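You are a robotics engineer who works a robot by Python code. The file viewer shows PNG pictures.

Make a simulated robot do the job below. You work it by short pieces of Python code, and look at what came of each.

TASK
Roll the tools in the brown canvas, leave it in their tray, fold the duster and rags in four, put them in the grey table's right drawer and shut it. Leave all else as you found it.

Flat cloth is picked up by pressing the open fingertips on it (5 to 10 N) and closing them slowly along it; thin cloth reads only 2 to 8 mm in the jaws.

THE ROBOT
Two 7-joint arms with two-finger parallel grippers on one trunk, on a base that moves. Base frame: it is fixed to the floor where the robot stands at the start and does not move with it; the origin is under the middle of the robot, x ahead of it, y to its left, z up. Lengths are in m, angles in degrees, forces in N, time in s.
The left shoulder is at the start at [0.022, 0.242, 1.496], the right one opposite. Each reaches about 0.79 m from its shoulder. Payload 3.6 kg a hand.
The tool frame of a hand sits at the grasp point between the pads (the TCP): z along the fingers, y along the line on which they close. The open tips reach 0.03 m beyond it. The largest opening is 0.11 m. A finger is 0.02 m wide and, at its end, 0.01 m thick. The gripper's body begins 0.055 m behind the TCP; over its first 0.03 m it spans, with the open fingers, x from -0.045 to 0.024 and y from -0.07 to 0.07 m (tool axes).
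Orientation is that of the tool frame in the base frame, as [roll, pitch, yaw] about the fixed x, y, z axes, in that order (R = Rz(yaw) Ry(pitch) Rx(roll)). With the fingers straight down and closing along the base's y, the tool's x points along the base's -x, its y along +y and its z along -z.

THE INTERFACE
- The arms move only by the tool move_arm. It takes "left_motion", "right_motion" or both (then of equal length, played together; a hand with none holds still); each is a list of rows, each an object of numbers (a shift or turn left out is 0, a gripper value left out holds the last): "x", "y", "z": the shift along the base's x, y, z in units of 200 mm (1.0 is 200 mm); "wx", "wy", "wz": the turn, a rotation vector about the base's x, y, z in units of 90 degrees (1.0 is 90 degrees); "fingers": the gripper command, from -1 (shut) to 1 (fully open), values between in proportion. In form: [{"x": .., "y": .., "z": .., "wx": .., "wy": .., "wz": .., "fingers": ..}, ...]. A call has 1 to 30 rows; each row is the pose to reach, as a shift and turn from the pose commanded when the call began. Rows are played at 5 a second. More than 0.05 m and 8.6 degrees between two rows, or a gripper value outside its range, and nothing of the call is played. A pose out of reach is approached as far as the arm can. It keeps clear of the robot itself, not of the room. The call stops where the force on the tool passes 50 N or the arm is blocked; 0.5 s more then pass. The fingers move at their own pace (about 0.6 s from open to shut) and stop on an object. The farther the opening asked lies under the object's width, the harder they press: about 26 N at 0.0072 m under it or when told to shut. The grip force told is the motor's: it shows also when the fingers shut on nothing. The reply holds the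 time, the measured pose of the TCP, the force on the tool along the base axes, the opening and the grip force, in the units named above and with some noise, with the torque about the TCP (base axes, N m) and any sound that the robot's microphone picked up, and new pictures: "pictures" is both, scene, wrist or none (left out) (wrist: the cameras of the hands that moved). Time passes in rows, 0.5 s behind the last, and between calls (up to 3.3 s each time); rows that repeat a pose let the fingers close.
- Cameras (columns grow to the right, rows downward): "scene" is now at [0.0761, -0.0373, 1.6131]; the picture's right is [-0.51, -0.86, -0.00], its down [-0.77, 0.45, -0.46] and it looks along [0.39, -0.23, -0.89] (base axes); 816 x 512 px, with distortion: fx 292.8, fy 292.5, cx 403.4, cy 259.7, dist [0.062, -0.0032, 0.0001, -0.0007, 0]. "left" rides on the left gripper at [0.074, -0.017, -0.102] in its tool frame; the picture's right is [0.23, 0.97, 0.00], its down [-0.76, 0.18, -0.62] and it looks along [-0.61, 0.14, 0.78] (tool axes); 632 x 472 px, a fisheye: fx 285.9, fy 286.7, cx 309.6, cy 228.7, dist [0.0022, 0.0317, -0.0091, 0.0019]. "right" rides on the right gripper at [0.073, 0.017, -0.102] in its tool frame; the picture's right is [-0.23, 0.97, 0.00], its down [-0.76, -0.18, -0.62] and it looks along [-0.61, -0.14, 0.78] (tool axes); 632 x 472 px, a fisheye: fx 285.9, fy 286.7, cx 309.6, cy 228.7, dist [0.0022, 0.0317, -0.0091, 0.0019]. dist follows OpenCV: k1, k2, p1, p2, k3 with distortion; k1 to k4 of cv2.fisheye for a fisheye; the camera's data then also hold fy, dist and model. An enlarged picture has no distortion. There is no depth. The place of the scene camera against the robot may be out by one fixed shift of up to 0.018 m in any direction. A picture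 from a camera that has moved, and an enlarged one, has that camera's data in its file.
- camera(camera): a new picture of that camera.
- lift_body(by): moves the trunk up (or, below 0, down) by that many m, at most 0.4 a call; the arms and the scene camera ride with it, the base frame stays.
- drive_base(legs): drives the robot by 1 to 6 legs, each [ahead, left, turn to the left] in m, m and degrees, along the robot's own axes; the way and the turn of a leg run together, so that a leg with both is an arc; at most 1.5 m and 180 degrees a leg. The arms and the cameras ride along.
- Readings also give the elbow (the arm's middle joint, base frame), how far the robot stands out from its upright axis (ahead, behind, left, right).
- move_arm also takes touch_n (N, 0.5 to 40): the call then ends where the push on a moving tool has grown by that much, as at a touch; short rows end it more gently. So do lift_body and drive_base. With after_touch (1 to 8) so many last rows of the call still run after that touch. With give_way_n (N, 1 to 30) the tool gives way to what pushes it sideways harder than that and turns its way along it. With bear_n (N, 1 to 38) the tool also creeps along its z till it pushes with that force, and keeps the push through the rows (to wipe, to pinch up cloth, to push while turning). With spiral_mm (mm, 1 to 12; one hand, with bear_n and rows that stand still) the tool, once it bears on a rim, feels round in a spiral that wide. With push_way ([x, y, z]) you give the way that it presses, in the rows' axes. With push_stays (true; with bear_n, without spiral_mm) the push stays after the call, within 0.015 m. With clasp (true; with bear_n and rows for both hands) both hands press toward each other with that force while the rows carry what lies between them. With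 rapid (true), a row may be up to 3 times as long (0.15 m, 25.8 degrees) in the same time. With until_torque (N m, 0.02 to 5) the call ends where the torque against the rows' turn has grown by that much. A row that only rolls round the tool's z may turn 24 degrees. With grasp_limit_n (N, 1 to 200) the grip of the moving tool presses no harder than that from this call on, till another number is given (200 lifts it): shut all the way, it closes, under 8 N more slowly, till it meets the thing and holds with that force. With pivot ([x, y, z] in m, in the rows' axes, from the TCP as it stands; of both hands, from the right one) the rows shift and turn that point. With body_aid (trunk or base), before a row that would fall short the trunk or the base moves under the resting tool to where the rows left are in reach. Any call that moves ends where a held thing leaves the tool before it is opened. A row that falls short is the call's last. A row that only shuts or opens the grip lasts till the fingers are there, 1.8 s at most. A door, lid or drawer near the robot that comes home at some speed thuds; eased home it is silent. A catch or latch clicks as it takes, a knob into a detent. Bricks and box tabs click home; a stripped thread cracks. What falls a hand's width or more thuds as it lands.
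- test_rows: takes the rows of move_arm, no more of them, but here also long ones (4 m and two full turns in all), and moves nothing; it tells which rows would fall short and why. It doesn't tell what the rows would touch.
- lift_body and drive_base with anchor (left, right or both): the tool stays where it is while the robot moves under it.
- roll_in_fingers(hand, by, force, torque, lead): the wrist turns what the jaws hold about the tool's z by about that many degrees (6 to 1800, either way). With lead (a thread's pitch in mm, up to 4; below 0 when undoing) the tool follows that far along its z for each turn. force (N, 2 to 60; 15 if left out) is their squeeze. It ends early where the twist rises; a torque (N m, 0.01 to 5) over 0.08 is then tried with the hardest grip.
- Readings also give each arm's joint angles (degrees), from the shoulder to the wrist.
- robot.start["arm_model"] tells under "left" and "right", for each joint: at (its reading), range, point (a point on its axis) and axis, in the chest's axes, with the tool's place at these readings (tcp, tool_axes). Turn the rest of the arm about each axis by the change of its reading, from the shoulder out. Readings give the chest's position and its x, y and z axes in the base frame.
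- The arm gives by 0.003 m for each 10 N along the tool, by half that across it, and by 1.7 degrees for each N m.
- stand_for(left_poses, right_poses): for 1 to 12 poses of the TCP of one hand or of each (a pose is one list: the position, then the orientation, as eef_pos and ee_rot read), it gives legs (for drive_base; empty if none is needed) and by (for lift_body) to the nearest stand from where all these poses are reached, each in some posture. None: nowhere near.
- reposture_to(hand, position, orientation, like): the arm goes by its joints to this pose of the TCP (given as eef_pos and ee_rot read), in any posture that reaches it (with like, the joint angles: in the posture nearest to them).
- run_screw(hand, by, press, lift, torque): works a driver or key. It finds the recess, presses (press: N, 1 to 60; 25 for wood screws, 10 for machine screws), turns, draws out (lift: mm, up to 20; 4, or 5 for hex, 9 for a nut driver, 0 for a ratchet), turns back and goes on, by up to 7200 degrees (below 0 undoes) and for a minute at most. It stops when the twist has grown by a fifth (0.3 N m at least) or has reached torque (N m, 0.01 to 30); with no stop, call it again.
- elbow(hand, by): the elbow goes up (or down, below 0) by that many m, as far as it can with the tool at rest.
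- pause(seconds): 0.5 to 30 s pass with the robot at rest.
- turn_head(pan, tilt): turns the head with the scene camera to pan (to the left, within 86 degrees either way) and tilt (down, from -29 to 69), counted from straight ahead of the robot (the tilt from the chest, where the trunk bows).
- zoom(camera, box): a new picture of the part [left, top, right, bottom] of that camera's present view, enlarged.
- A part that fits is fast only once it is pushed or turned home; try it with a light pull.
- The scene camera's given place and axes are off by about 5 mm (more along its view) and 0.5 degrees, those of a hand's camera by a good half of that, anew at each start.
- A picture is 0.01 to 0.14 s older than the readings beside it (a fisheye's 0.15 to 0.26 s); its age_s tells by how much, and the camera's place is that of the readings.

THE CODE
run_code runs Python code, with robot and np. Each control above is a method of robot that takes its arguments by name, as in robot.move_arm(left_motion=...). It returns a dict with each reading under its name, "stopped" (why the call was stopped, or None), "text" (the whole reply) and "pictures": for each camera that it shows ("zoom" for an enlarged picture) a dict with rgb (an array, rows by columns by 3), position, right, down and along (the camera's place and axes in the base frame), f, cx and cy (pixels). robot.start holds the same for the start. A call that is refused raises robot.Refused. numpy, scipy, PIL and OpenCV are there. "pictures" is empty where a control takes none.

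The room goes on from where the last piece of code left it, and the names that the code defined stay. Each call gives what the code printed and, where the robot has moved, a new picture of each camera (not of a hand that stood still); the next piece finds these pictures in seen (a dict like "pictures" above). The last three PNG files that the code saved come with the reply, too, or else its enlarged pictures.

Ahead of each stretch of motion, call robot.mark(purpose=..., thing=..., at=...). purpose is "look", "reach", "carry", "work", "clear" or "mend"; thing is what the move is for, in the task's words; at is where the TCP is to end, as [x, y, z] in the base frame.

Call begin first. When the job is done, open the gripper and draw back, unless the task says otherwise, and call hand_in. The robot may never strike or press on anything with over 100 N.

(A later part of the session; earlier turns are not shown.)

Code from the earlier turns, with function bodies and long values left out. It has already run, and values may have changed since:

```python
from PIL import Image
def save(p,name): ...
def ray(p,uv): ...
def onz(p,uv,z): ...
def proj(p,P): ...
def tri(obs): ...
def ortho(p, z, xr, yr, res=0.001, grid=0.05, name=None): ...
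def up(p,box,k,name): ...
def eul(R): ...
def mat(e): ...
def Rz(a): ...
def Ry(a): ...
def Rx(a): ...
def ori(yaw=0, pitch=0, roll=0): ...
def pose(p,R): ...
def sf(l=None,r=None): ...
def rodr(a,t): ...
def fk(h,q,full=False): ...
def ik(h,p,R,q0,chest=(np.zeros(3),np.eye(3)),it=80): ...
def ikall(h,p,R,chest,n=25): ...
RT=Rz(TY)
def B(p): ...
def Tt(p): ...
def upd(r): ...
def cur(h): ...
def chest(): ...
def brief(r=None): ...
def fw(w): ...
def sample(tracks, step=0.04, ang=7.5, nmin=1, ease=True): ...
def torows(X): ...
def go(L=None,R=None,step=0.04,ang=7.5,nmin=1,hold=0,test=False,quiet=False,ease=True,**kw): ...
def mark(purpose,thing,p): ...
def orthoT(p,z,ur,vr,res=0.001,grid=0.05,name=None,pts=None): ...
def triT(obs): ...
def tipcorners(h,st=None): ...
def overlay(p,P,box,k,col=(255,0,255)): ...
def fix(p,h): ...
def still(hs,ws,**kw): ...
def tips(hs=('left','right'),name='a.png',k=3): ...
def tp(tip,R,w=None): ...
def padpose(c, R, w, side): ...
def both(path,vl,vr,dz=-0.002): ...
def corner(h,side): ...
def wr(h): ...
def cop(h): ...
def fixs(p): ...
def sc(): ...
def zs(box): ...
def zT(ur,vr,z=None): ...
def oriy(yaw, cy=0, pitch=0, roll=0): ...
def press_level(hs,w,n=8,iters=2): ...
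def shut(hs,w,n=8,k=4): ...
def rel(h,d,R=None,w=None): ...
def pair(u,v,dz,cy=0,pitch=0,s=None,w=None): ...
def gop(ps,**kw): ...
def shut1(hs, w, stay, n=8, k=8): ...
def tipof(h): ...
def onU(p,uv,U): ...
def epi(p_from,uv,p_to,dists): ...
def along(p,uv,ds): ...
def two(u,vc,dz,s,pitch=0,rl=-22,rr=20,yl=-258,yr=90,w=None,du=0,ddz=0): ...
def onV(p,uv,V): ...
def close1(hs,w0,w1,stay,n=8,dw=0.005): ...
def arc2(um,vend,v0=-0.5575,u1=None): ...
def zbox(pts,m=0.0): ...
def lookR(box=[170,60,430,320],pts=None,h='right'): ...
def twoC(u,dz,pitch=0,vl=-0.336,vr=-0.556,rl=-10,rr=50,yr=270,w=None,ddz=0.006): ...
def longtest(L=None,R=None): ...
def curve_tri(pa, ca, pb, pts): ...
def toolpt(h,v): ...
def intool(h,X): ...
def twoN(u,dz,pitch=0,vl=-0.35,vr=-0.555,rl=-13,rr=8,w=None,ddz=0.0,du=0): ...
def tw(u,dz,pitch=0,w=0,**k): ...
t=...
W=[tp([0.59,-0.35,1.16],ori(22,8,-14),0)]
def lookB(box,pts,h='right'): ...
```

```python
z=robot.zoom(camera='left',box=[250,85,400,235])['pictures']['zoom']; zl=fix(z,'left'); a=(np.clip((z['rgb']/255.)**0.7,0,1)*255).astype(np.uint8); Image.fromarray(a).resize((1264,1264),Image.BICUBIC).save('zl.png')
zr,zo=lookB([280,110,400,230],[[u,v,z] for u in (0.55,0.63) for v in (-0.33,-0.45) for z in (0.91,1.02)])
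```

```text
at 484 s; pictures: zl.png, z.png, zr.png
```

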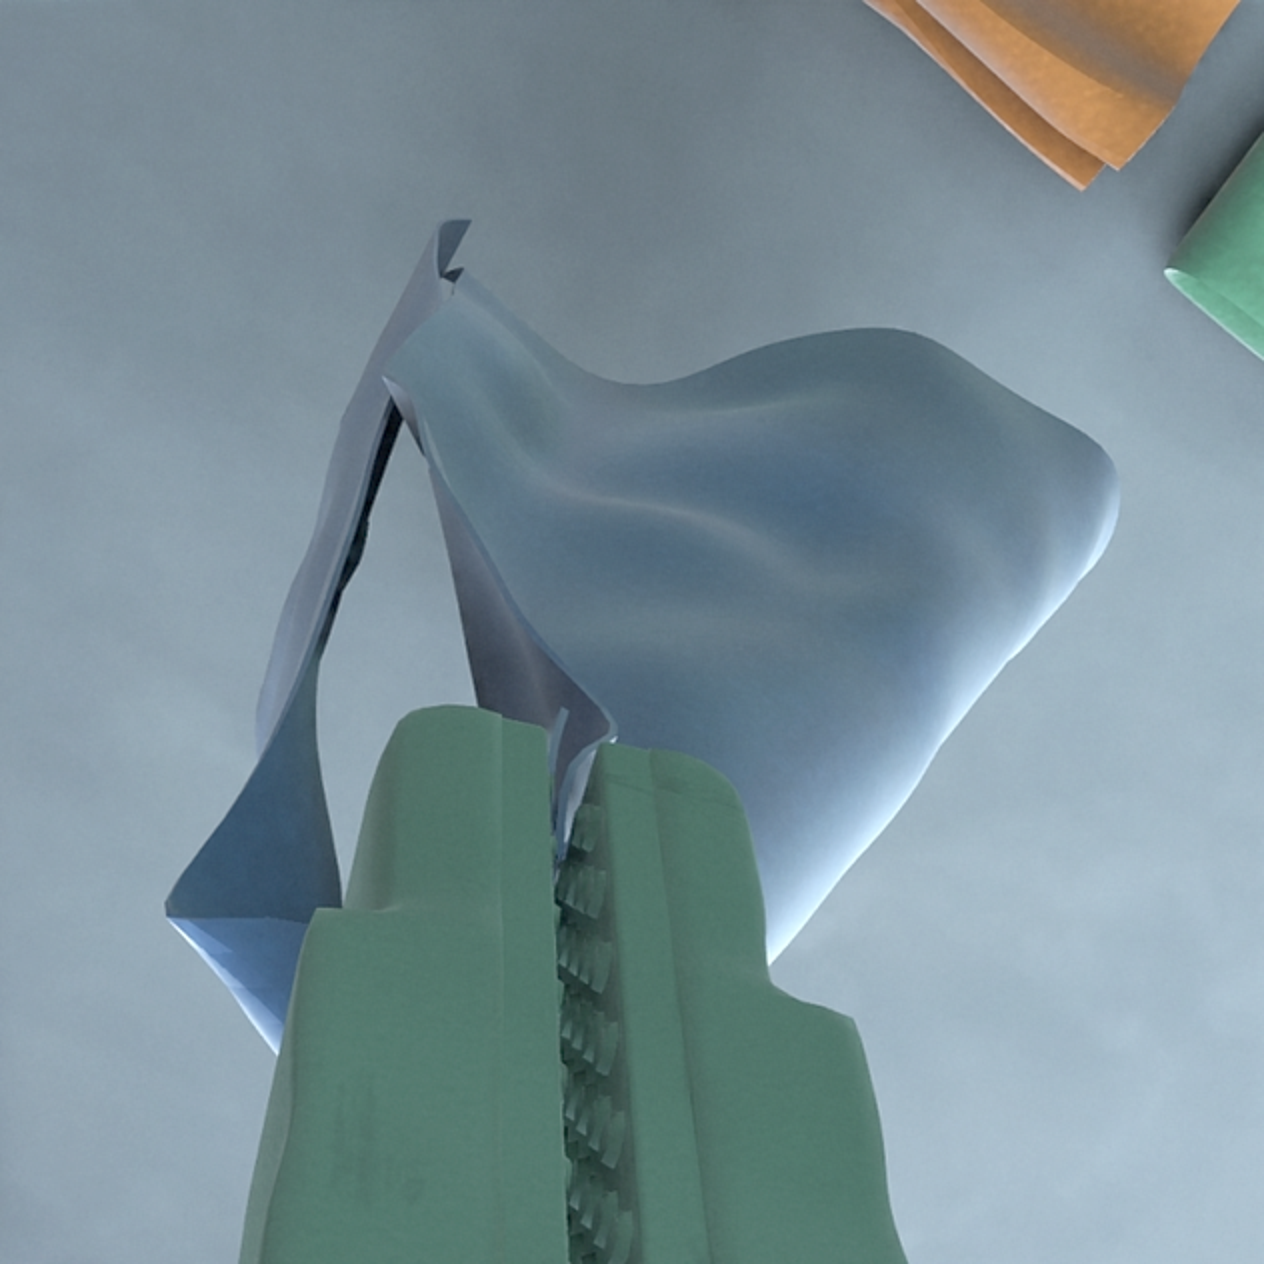

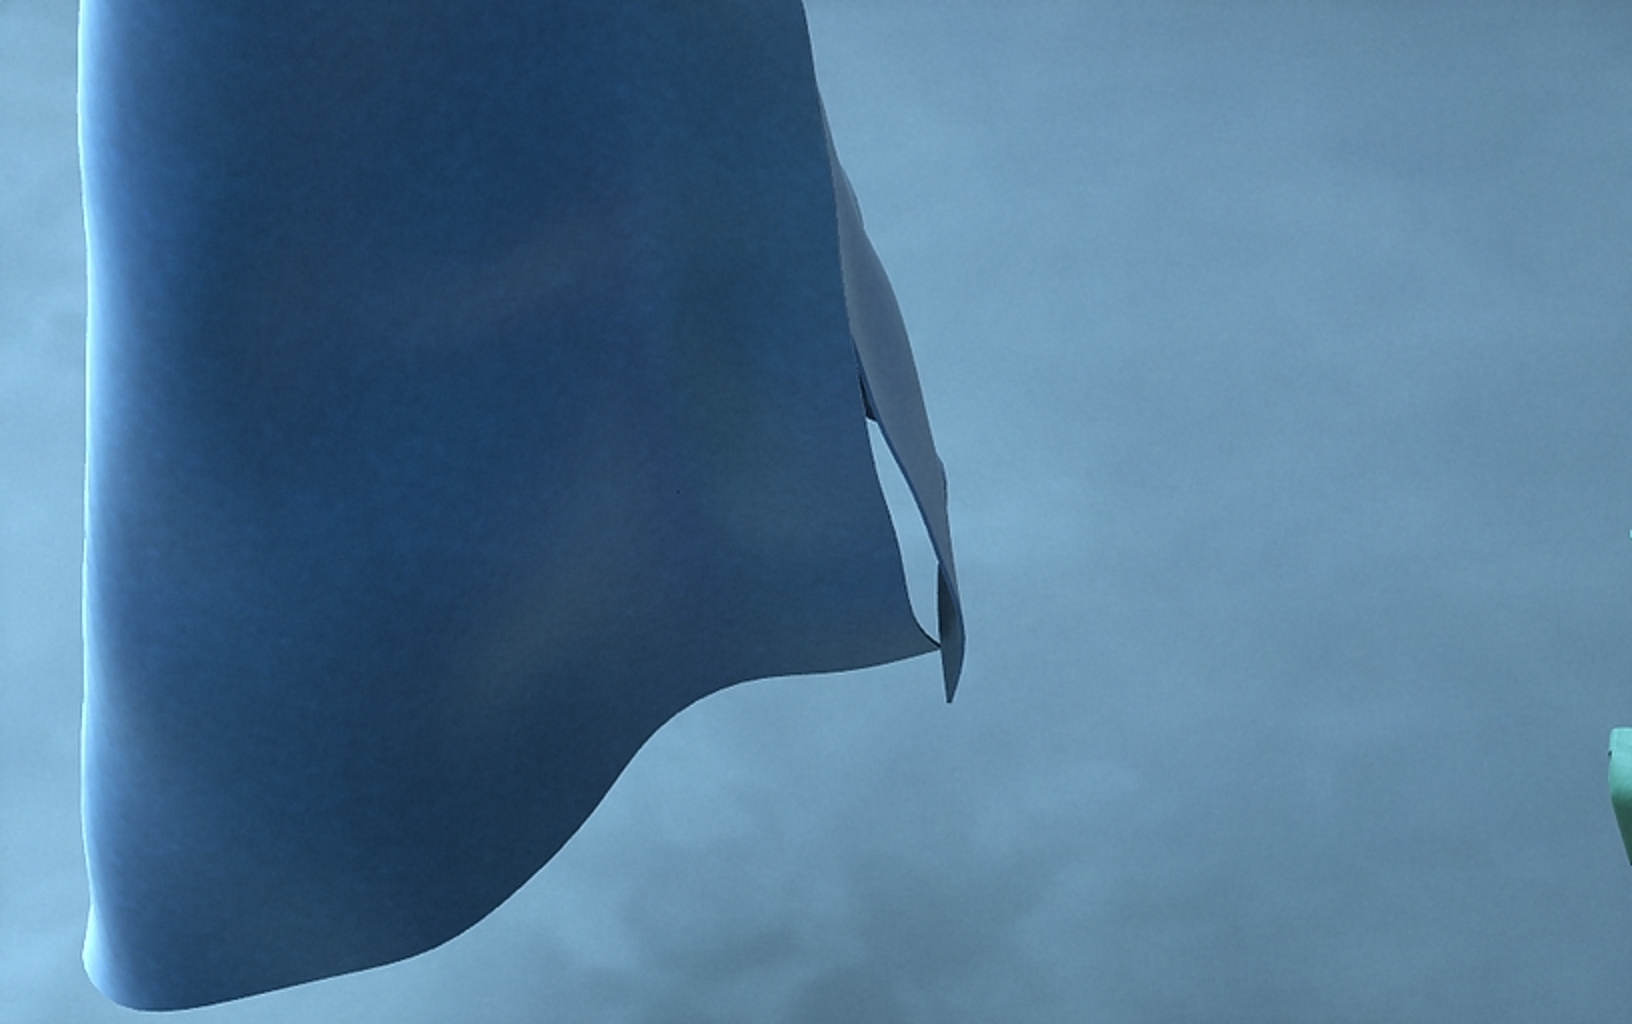

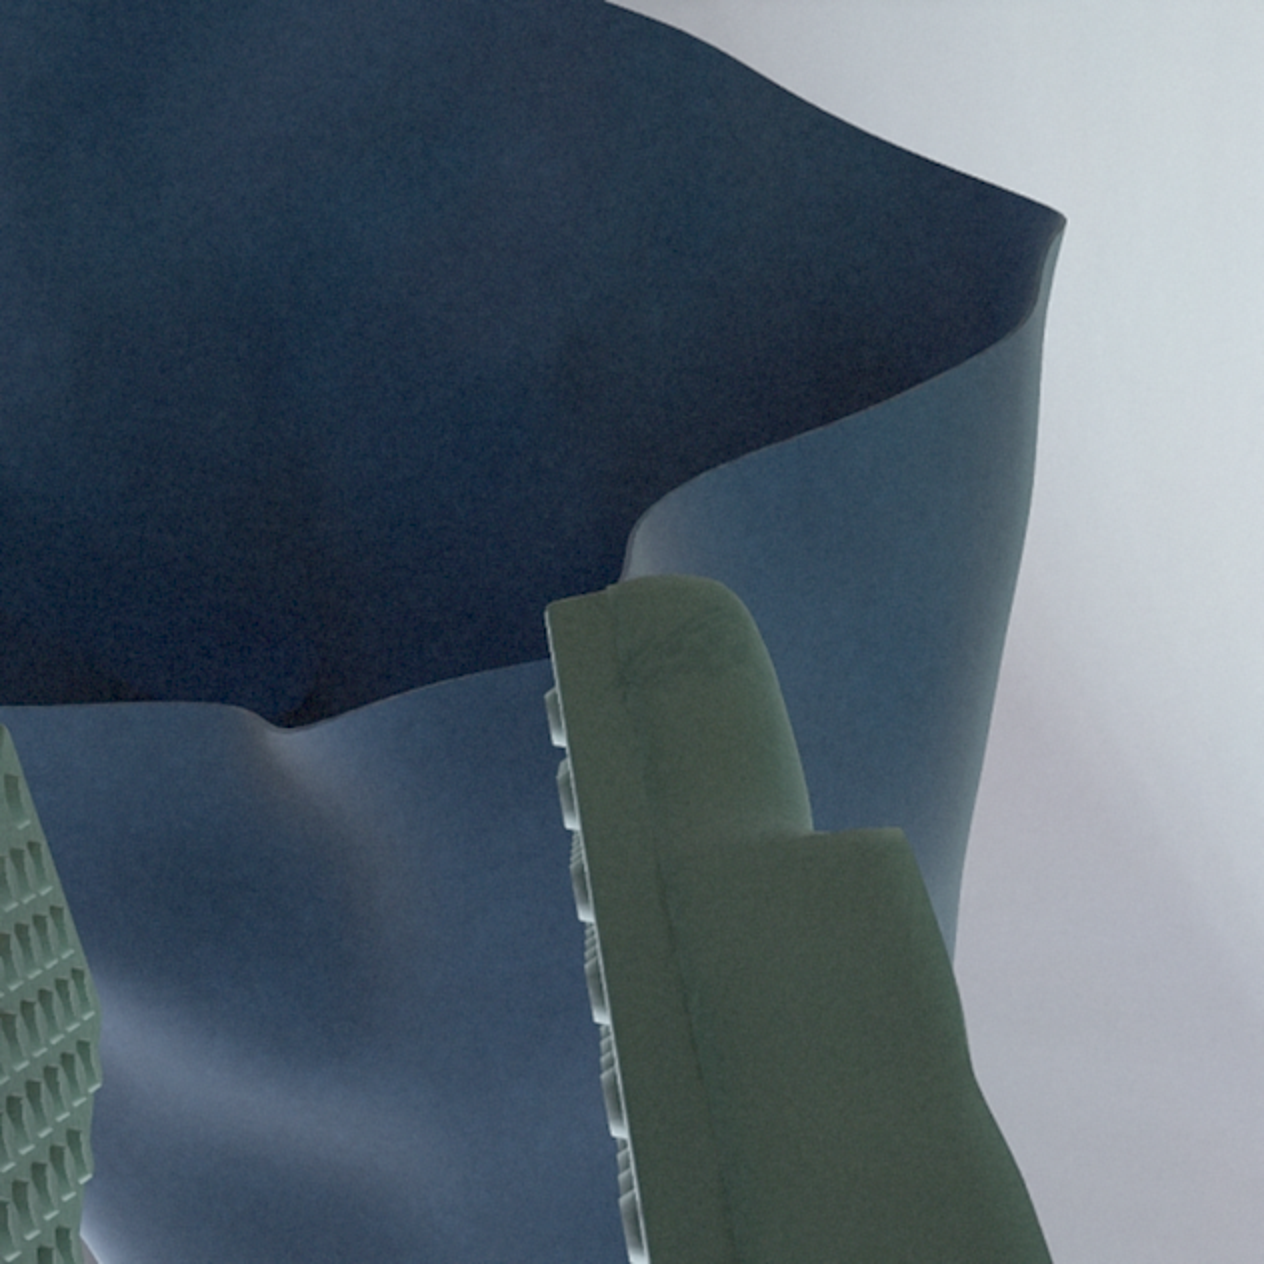

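```python
XD,e=triT([(zl,(235,110)),(zo,(475,351))]); print('D',XD,e)
XB,e=triT([(zl,(222,138)),(zo,(470,324))]); print('B',XB,e)
print('D bottom edge'); 
for uv in [(549,659),(290,728),(0,706)]: print(onV(zr,np.array(uv)/2,XD[1]+0.003))
tl=tipof('left'); RL=cur('left')[1]; print(tl)
tn=np.array([0.645,-0.33,1.16]); Dn=tn+Rz(42)@(XD-tl); print(Dn)
for cy,ro in ((-48,80),(-42,80),(-48,65)):
    Rg=oriy(90,cy,0,ro); d=(RT.T@Rg)[:,2]
    longtest(L=[tp(tn,Rz(42)@RL,0)]*2,R=[tp(Dn-0.04*d,Rg,0.024),tp(Dn+0.02*d,Rg,0.024)])
```

```text
D [ 0.5737 -0.4014  0.9534] [0.0002, 0.0002]
B [ 0.5824 -0.4     0.9527] [0.0002, 0.0002]
D bottom edge
[[ 0.5871 -0.3984  0.9462]]
[[ 0.611  -0.3984  0.948 ]]
[[ 0.6371 -0.3984  0.9413]]
[ 0.5905 -0.3506  1.1599]
[ 0.6665 -0.379   0.9535]
every row is in reach
every row is in reach
every row is in reach
at 484 s; pictures: scene
```

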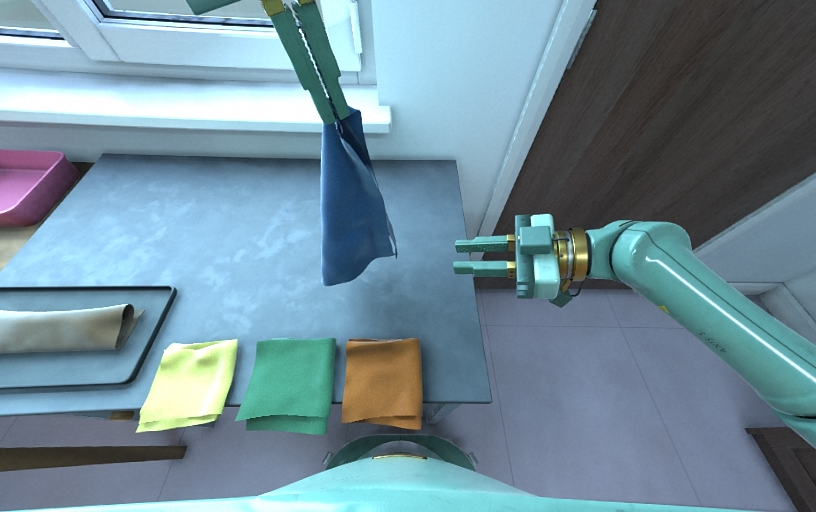

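```python
Rg=oriy(90,-48,0,82); d=(RT.T@Rg)[:,2]
Rr=[tp(Dn-0.04*d+[0,0,0.006],Rg,0.02)]
mark('reach','blue rag',Rr[-1][0])
r=go(L=[tp(tn,Rz(42)@RL,0)],R=Rr,ang=4,hold=2)
zr,zo=lookB([240,100,380,240],[[u,v,z] for u in (0.62,0.70) for v in (-0.31,-0.45) for z in (0.91,1.02)])
z=robot.zoom(camera='left',box=[250,85,400,235])['pictures']['zoom']; zl=fix(z,'left'); a=(np.clip((z['rgb']/255.)**0.7,0,1)*255).astype(np.uint8); Image.fromarray(a).resize((1264,1264),Image.BICUBIC).save('zl.png')
```

```text
t=486.9 stopped=None
 l UVz=[ 0.6434 -0.3222  1.1887] zaxis=[ 0.06 -0.27 -0.96] yaxis=[-0.9   0.4  -0.17] w=0.0022 g=25.4 F=[-0.2  0.3 -0.2] q=[129  33 -98 100 148 -94 159] elb=[ 0.49 -0.02  1.34]
 r UVz=[ 0.6149 -0.4257  0.9691] zaxis=[ 0.73  0.66 -0.14] yaxis=[-0.67  0.74 -0.  ] w=0.0192 g=0.0 F=[-1.   0.1 -1.2] q=[  1   8 -26 128  36 -45  -7] elb=[ 0.24 -0.68  0.88]
 left joints allow a turn about the tool's z of: [360.0, -30.0] | right joints allow a turn about the tool's z of: [30.0, -330.0]
at 489 s; pictures: scene, right, left, z.png, zr.png, zl.png
```

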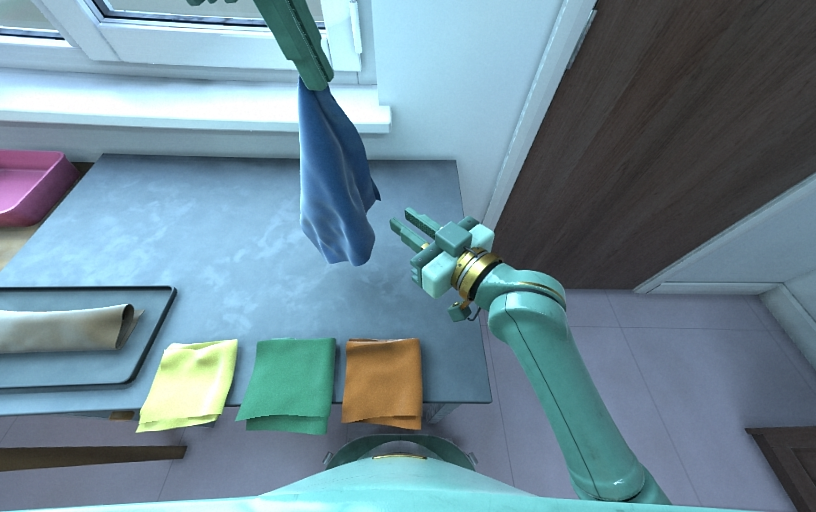

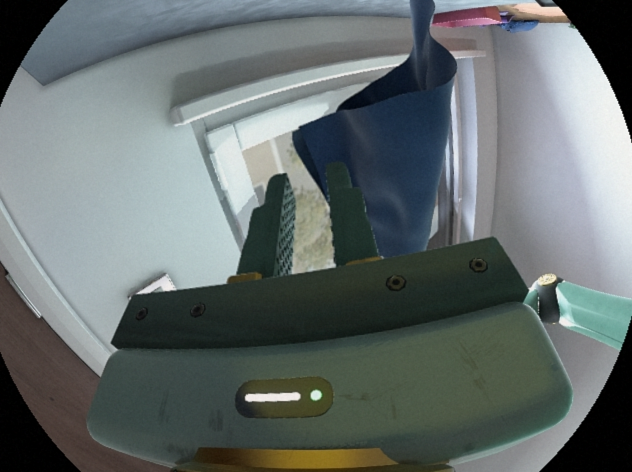

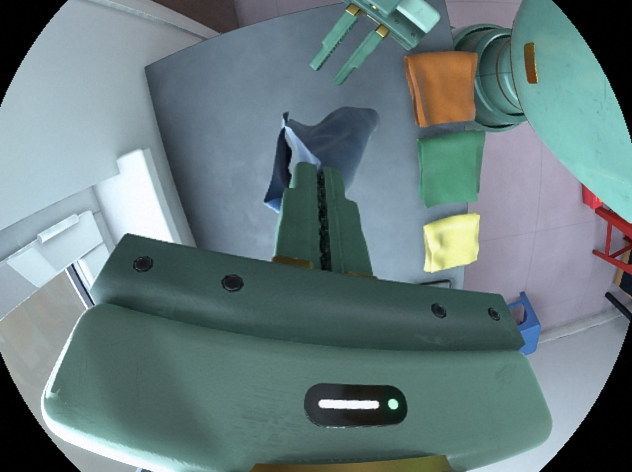

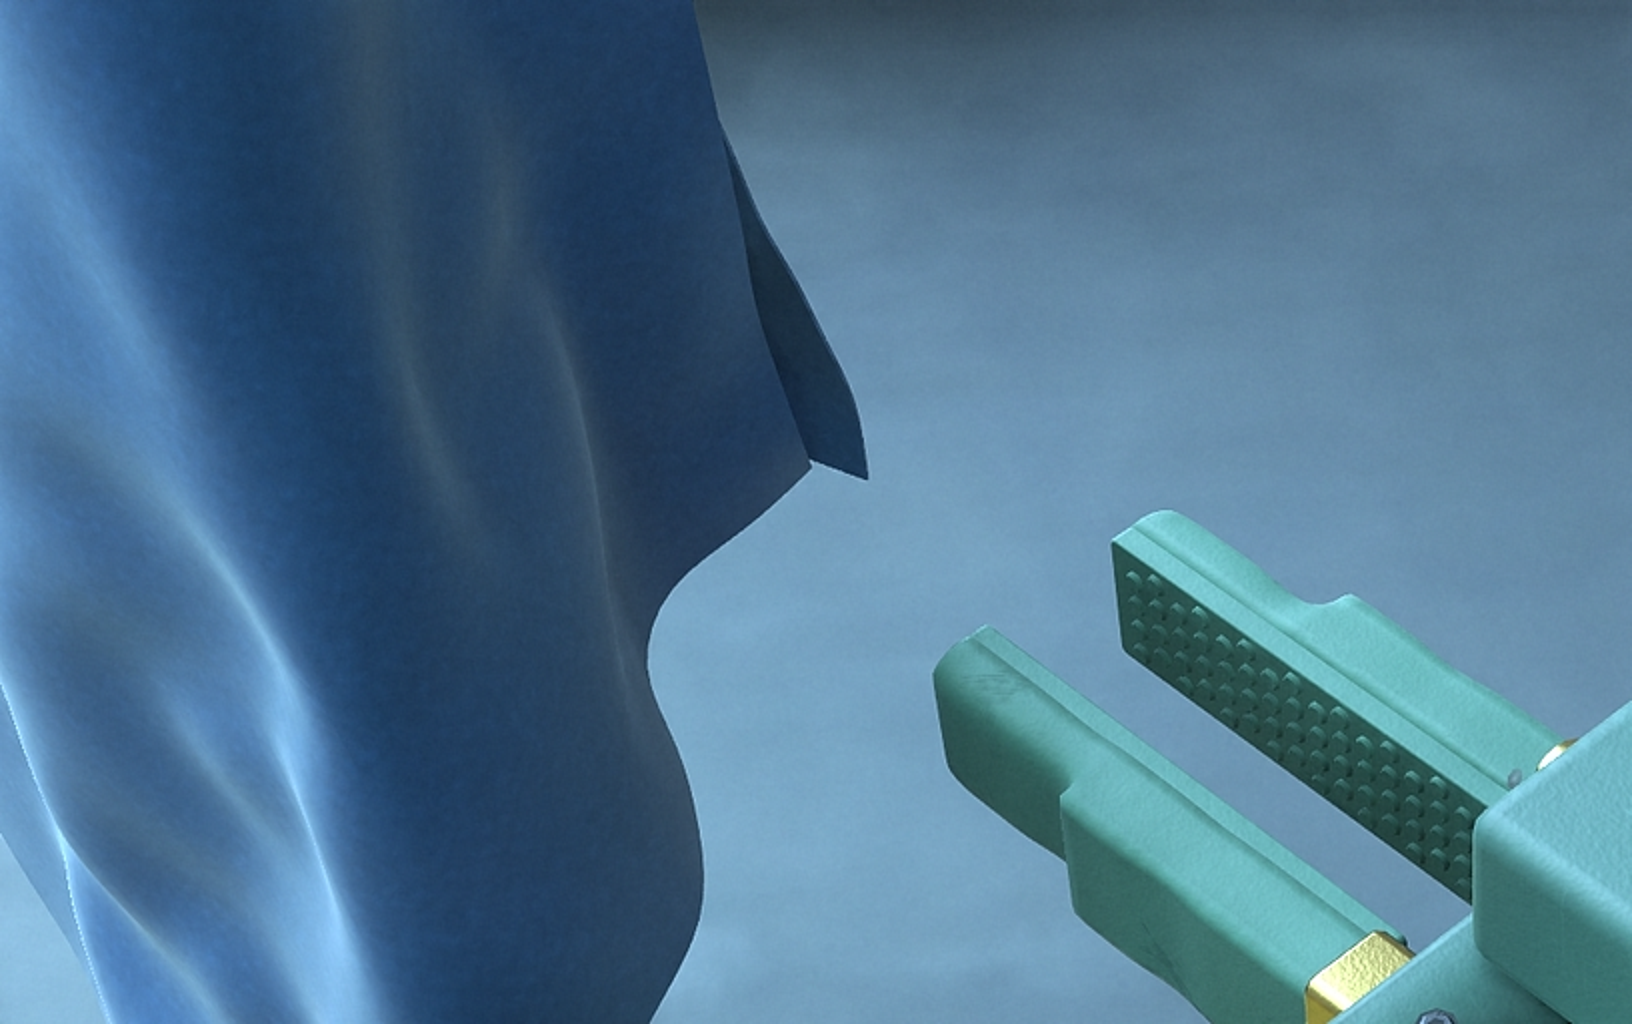

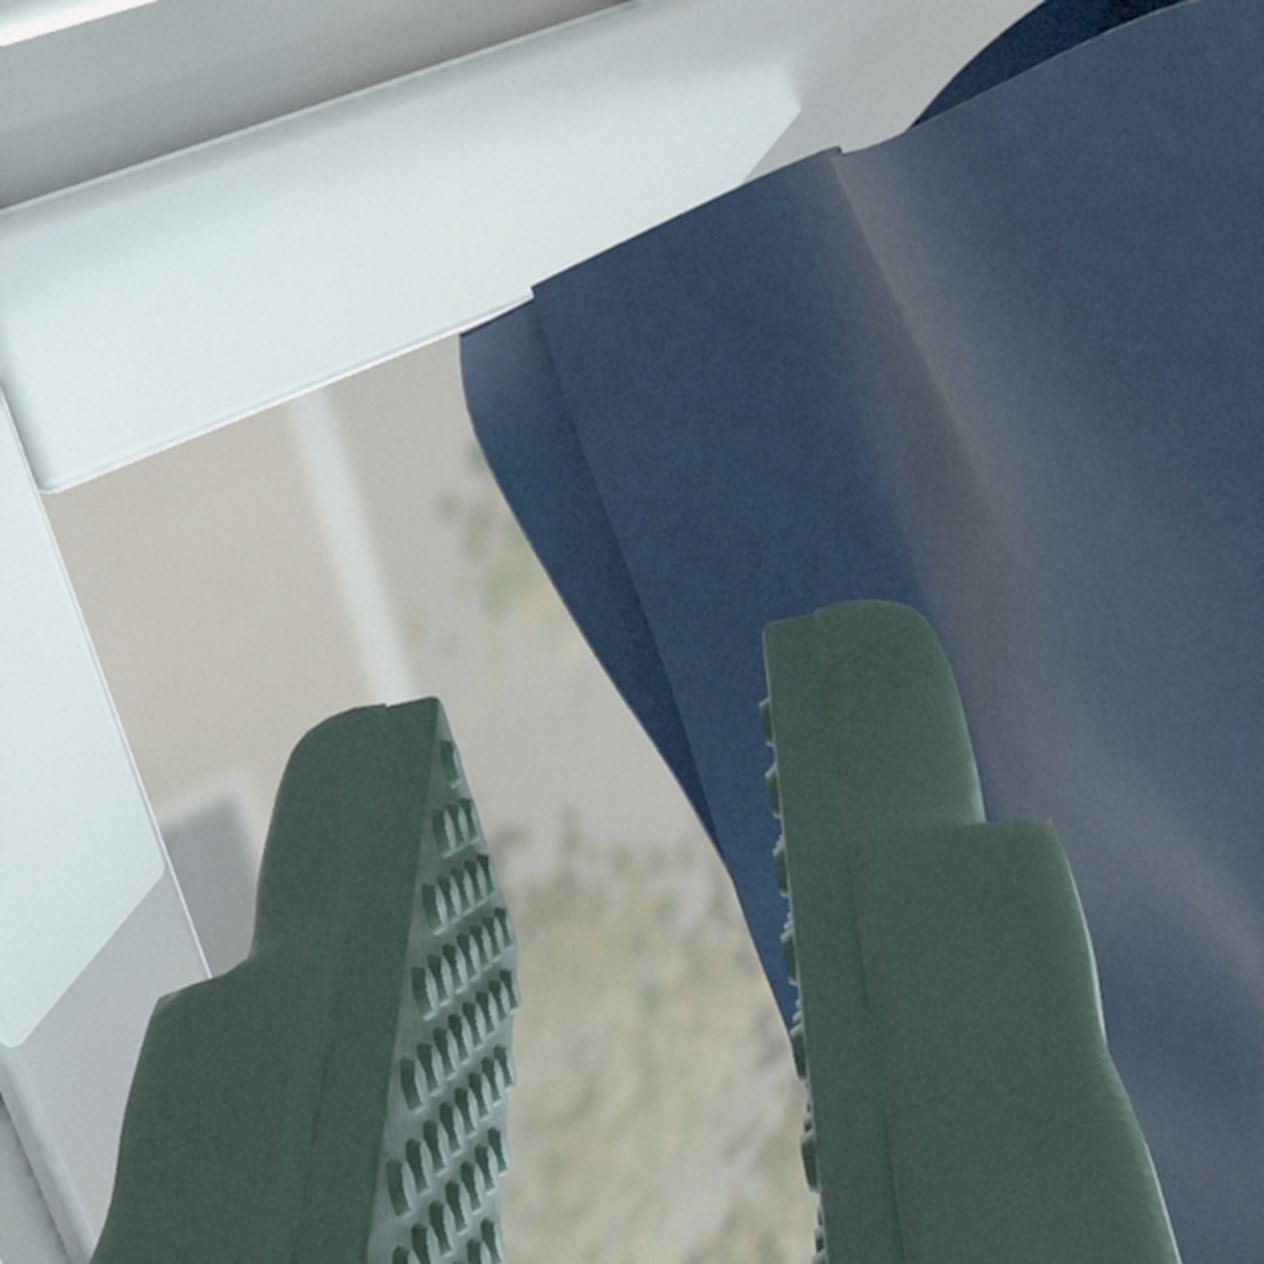

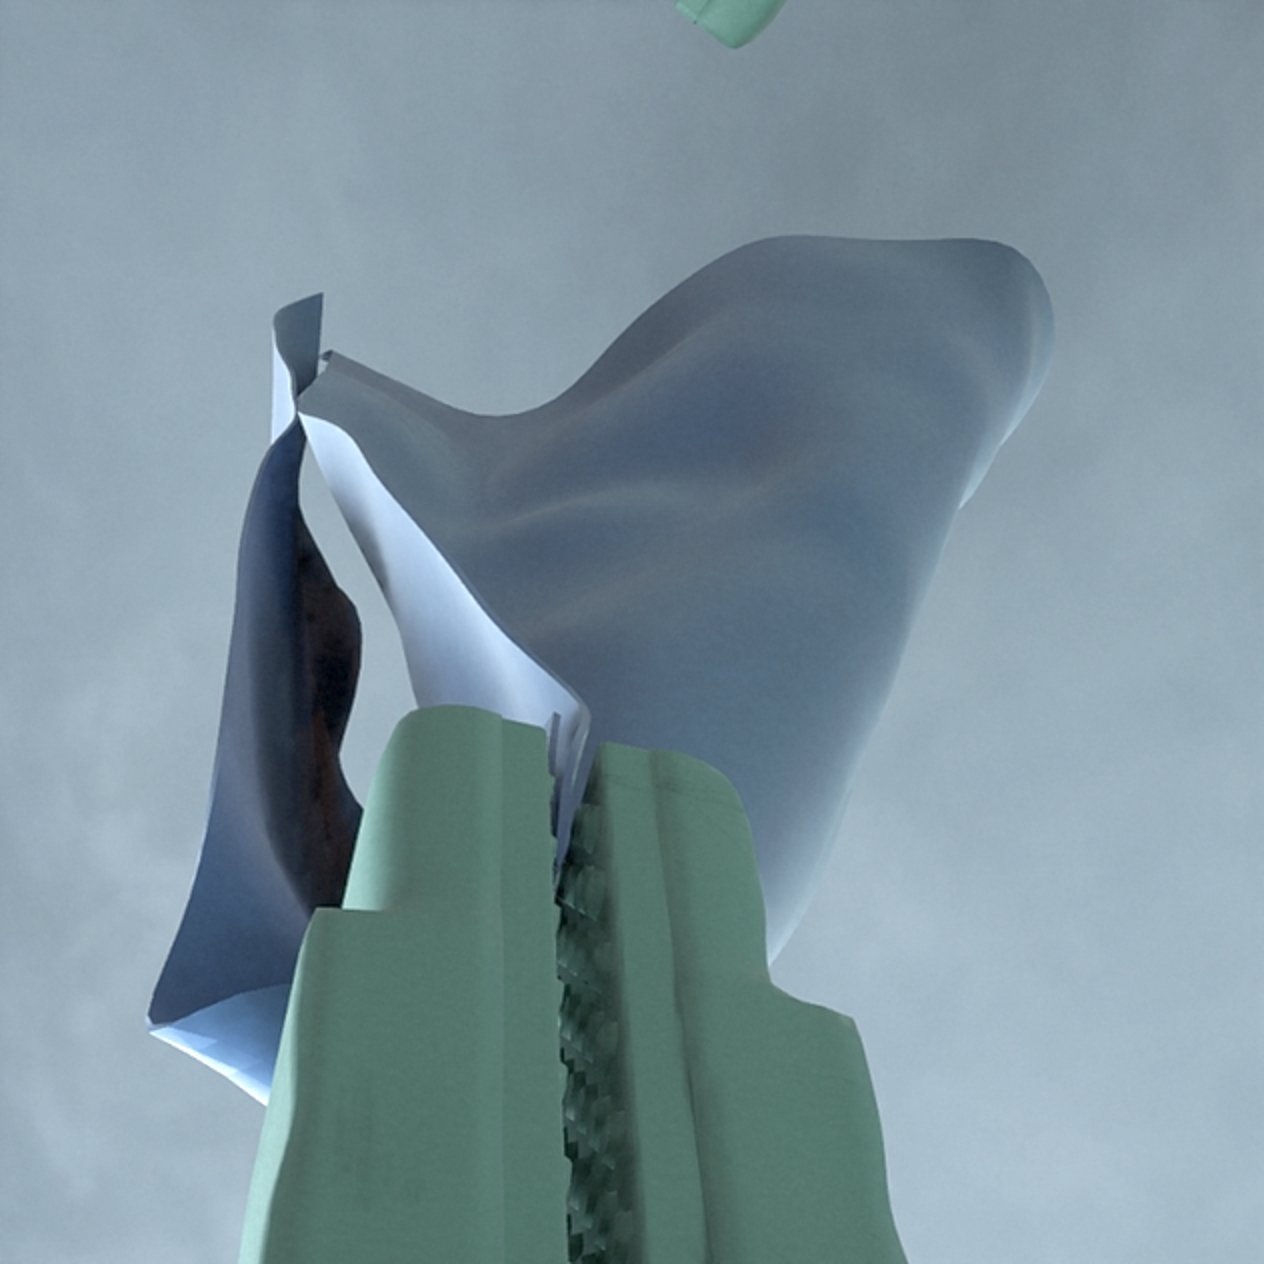

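```python
zr,zo=lookB([240,100,380,240],[[u,v,z] for u in (0.62,0.70) for v in (-0.31,-0.45) for z in (0.91,1.02)])
z=robot.zoom(camera='left',box=[250,85,400,235])['pictures']['zoom']; zl=fix(z,'left'); a=(np.clip((z['rgb']/255.)**0.7,0,1)*255).astype(np.uint8); Image.fromarray(a).resize((1264,1264),Image.BICUBIC).save('zl.png')
```

```text
at 491 s; pictures: z.png, zr.png, zl.png
```

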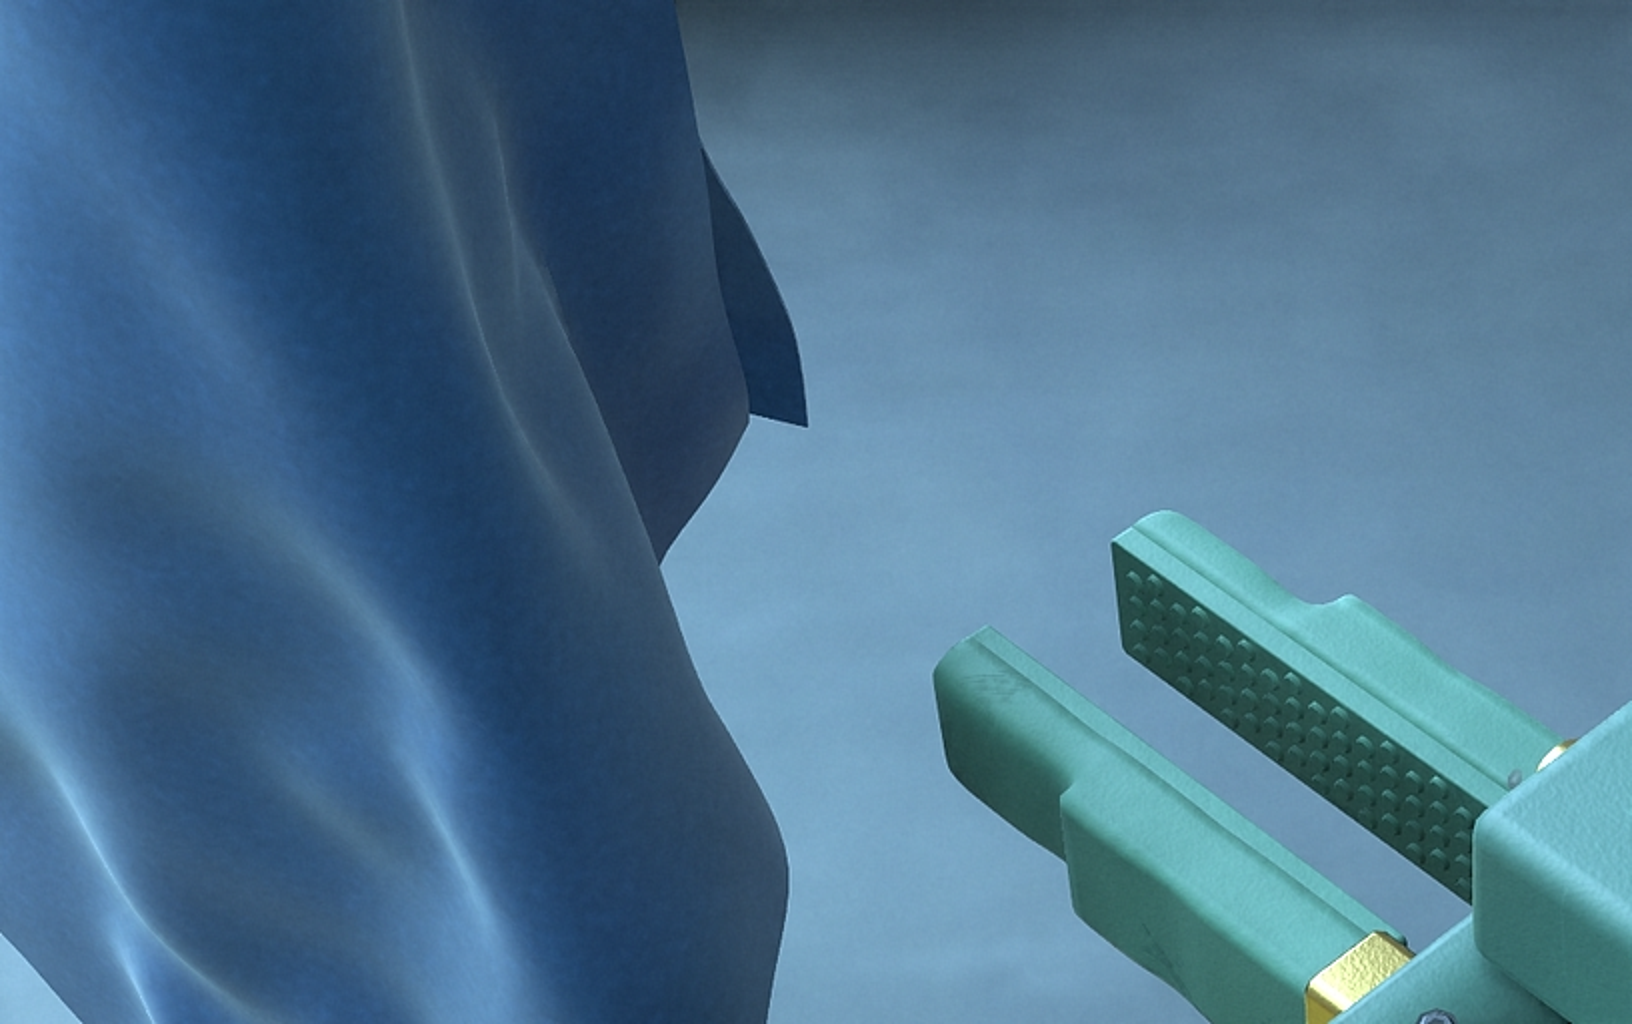

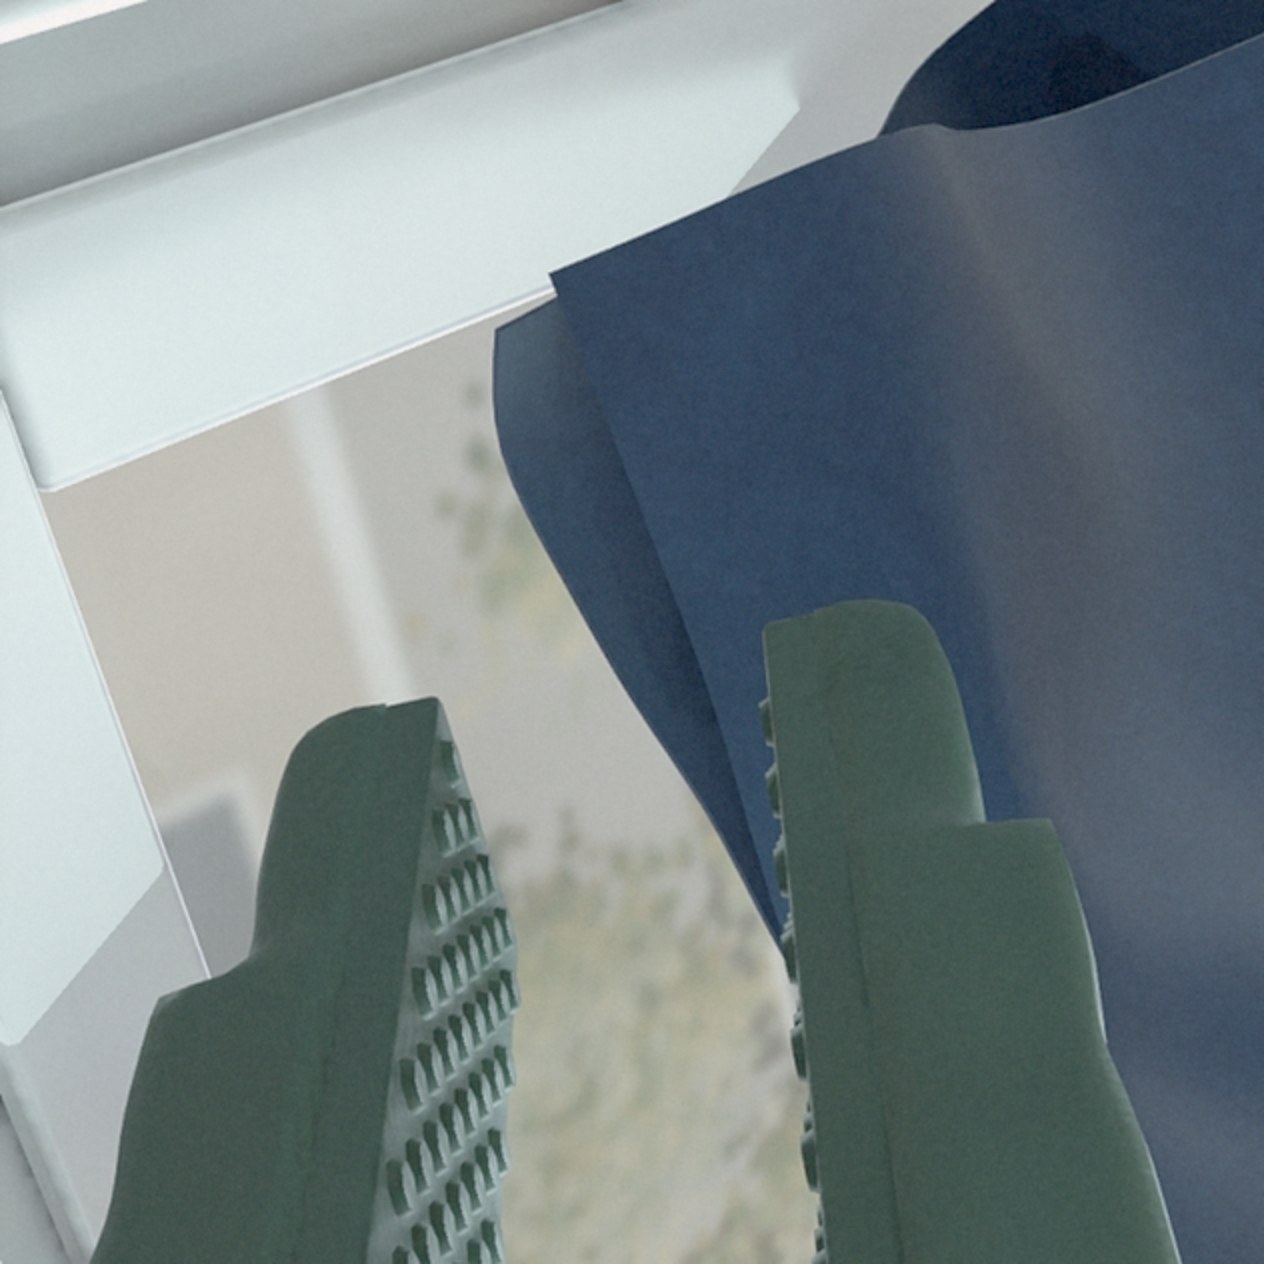

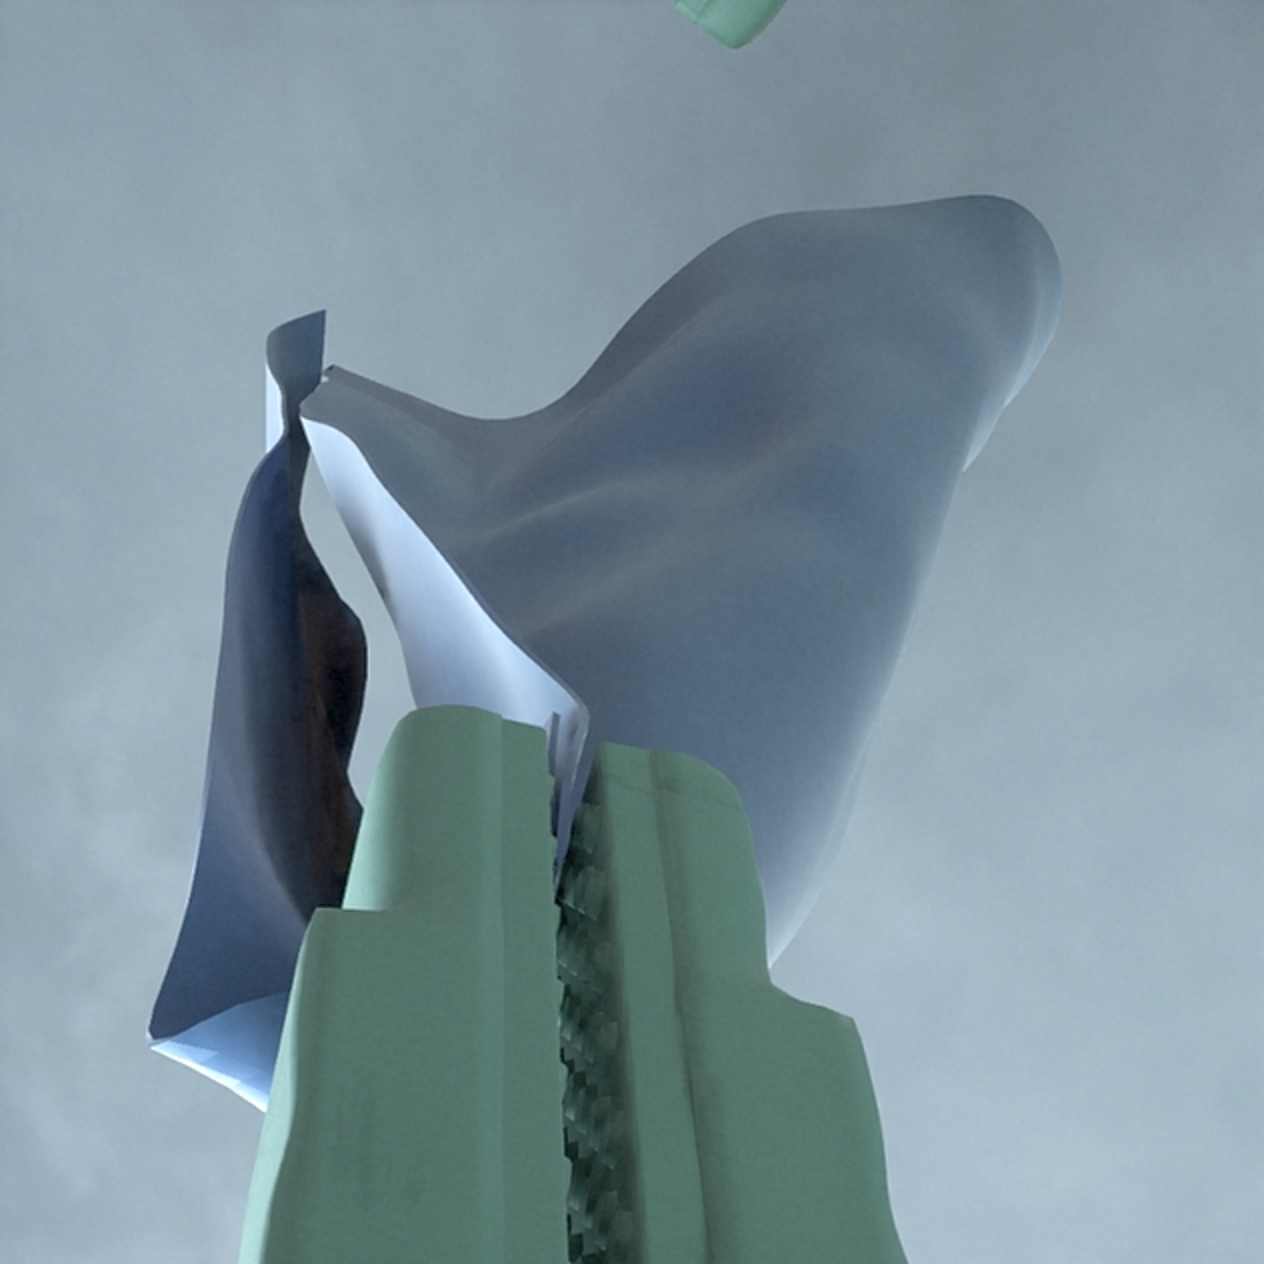

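```python
D1=triT([(zl,(163,155)),(zo,(403.5,213.5))]); D2=triT([(zr,(248,165)),(zo,(403.5,213.5))]); D3=triT([(zr,(248,165)),(zl,(163,155))])
print('D',D1,D2,D3)
print('B',triT([(zl,(163,186)),(zo,(374,210))]),triT([(zr,(274,137)),(zo,(374,210))]),triT([(zr,(274,137)),(zl,(163,186))]))
zD=D2[0][2]
for uv in [(326,310),(322,372),(300,480),(362,625)]: print(uv,np.round(Tt(onz(zl,np.array(uv)/2,zD)),4))
for uv in [(330,368),(430,405),(500,420),(580,385),(700,260)]: print('Bwing',uv,np.round(Tt(onz(zl,np.array(uv)/2,zD-0.003)),4))
print(intool('right',D2[0]),intool('right',D3[0]))
curve_tri(zr,[(496,330),(493,400),(505,465),(560,580),(640,710),(720,840),(780,950)],zo,[(800,350),(775,275),(740,210),(703,150)])
```

```text
D (array([ 0.6901, -0.3709,  0.9553]), [0.0001, 0.0001]) (array([ 0.6954, -0.3684,  0.9477]), [0.0023, 0.0023]) (array([ 0.6912, -0.37  ,  0.9463]), [0.001, 0.001])
B (array([ 0.6923, -0.3623,  0.9543]), [0.0002, 0.0002]) (array([ 0.6986, -0.3595,  0.9456]), [0.0024, 0.0024]) (array([ 0.6938, -0.3613,  0.944 ]), [0.0008, 0.0008])
(326, 310) [[ 0.6916 -0.3709  0.9477]]
(322, 372) [[ 0.6942 -0.3622  0.9477]]
(300, 480) [[ 0.7015 -0.347   0.9477]]
(362, 625) [[ 0.6965 -0.3228  0.9477]]
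Bwing (330, 368) [[ 0.6934 -0.3625  0.9447]]
Bwing (430, 405) [[ 0.6787 -0.354   0.9447]]
Bwing (500, 420) [[ 0.6681 -0.3497  0.9447]]
Bwing (580, 385) [[ 0.6546 -0.3525  0.9447]]
Bwing (700, 260) [[ 0.6332 -0.3667  0.9447]]
[ 0.0072 -0.0114  0.0702] [ 0.0092 -0.0098  0.0663]
(800, 350) (array([ 0.6651, -0.3741,  0.9957]), [0.0, 0.0]) [774. 940.]
(775, 275) (array([ 0.6719, -0.3699,  1.001 ]), [0.0013, 0.0013]) [780. 950.]
(740, 210) (array([ 0.6792, -0.365 ,  1.0047]), [0.0018, 0.0018]) [777. 945.]
(703, 150) (array([ 0.6857, -0.3601,  1.0086]), [0.002, 0.002]) [777. 945.]
at 491 s; pictures: none, as the robot has not moved
```

```python
XD=np.array([0.6925,-0.370,0.947]); Rg=oriy(90,-27,0,86); Rt_=RT.T@Rg; d=Rt_[:,2]
tipn=XD+Rt_@np.array([-0.0065,-0.0015,0.017])
W=[tp(tipn-0.055*d+[-0.004,0,0],oriy(90,-33,0,85),0.018),tp(tipn-0.026*d,Rg,0.018)]
mark('reach','blue rag',tp(tipn,Rg)[0])
r=go(R=W,step=0.02)
zr,zo=lookB([250,110,370,230],[[u,v,z] for u in (0.65,0.72) for v in (-0.33,-0.43) for z in (0.91,1.0)])
z=robot.zoom(camera='left',box=[240,70,350,180])['pictures']['zoom']; zl=fix(z,'left'); a=(np.clip((z['rgb']/255.)**0.7,0,1)*255).astype(np.uint8); Image.fromarray(a).save('zl.png')
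```

```text
t=492.7 stopped=None
 l UVz=[ 0.6433 -0.3222  1.1887] zaxis=[ 0.06 -0.27 -0.96] yaxis=[-0.9   0.4  -0.17] w=0.0022 g=25.3 F=[-0.2  0.3  0. ] q=[129  33 -98 100 148 -94 159] elb=[ 0.49 -0.02  1.34]
 r UVz=[ 0.6764 -0.4043  0.9566] zaxis=[ 0.45  0.89 -0.07] yaxis=[-0.89  0.46  0.  ] w=0.0192 g=0.0 F=[-0.2  0.6 -2. ] q=[ 32  28 -48 105  89 -22 -39] elb=[ 0.39 -0.78  0.95]
 right joints allow a turn about the tool's z of: [210.0, -130.0]
at 493 s; pictures: scene, right, z.png, zr.png, zl.png
```

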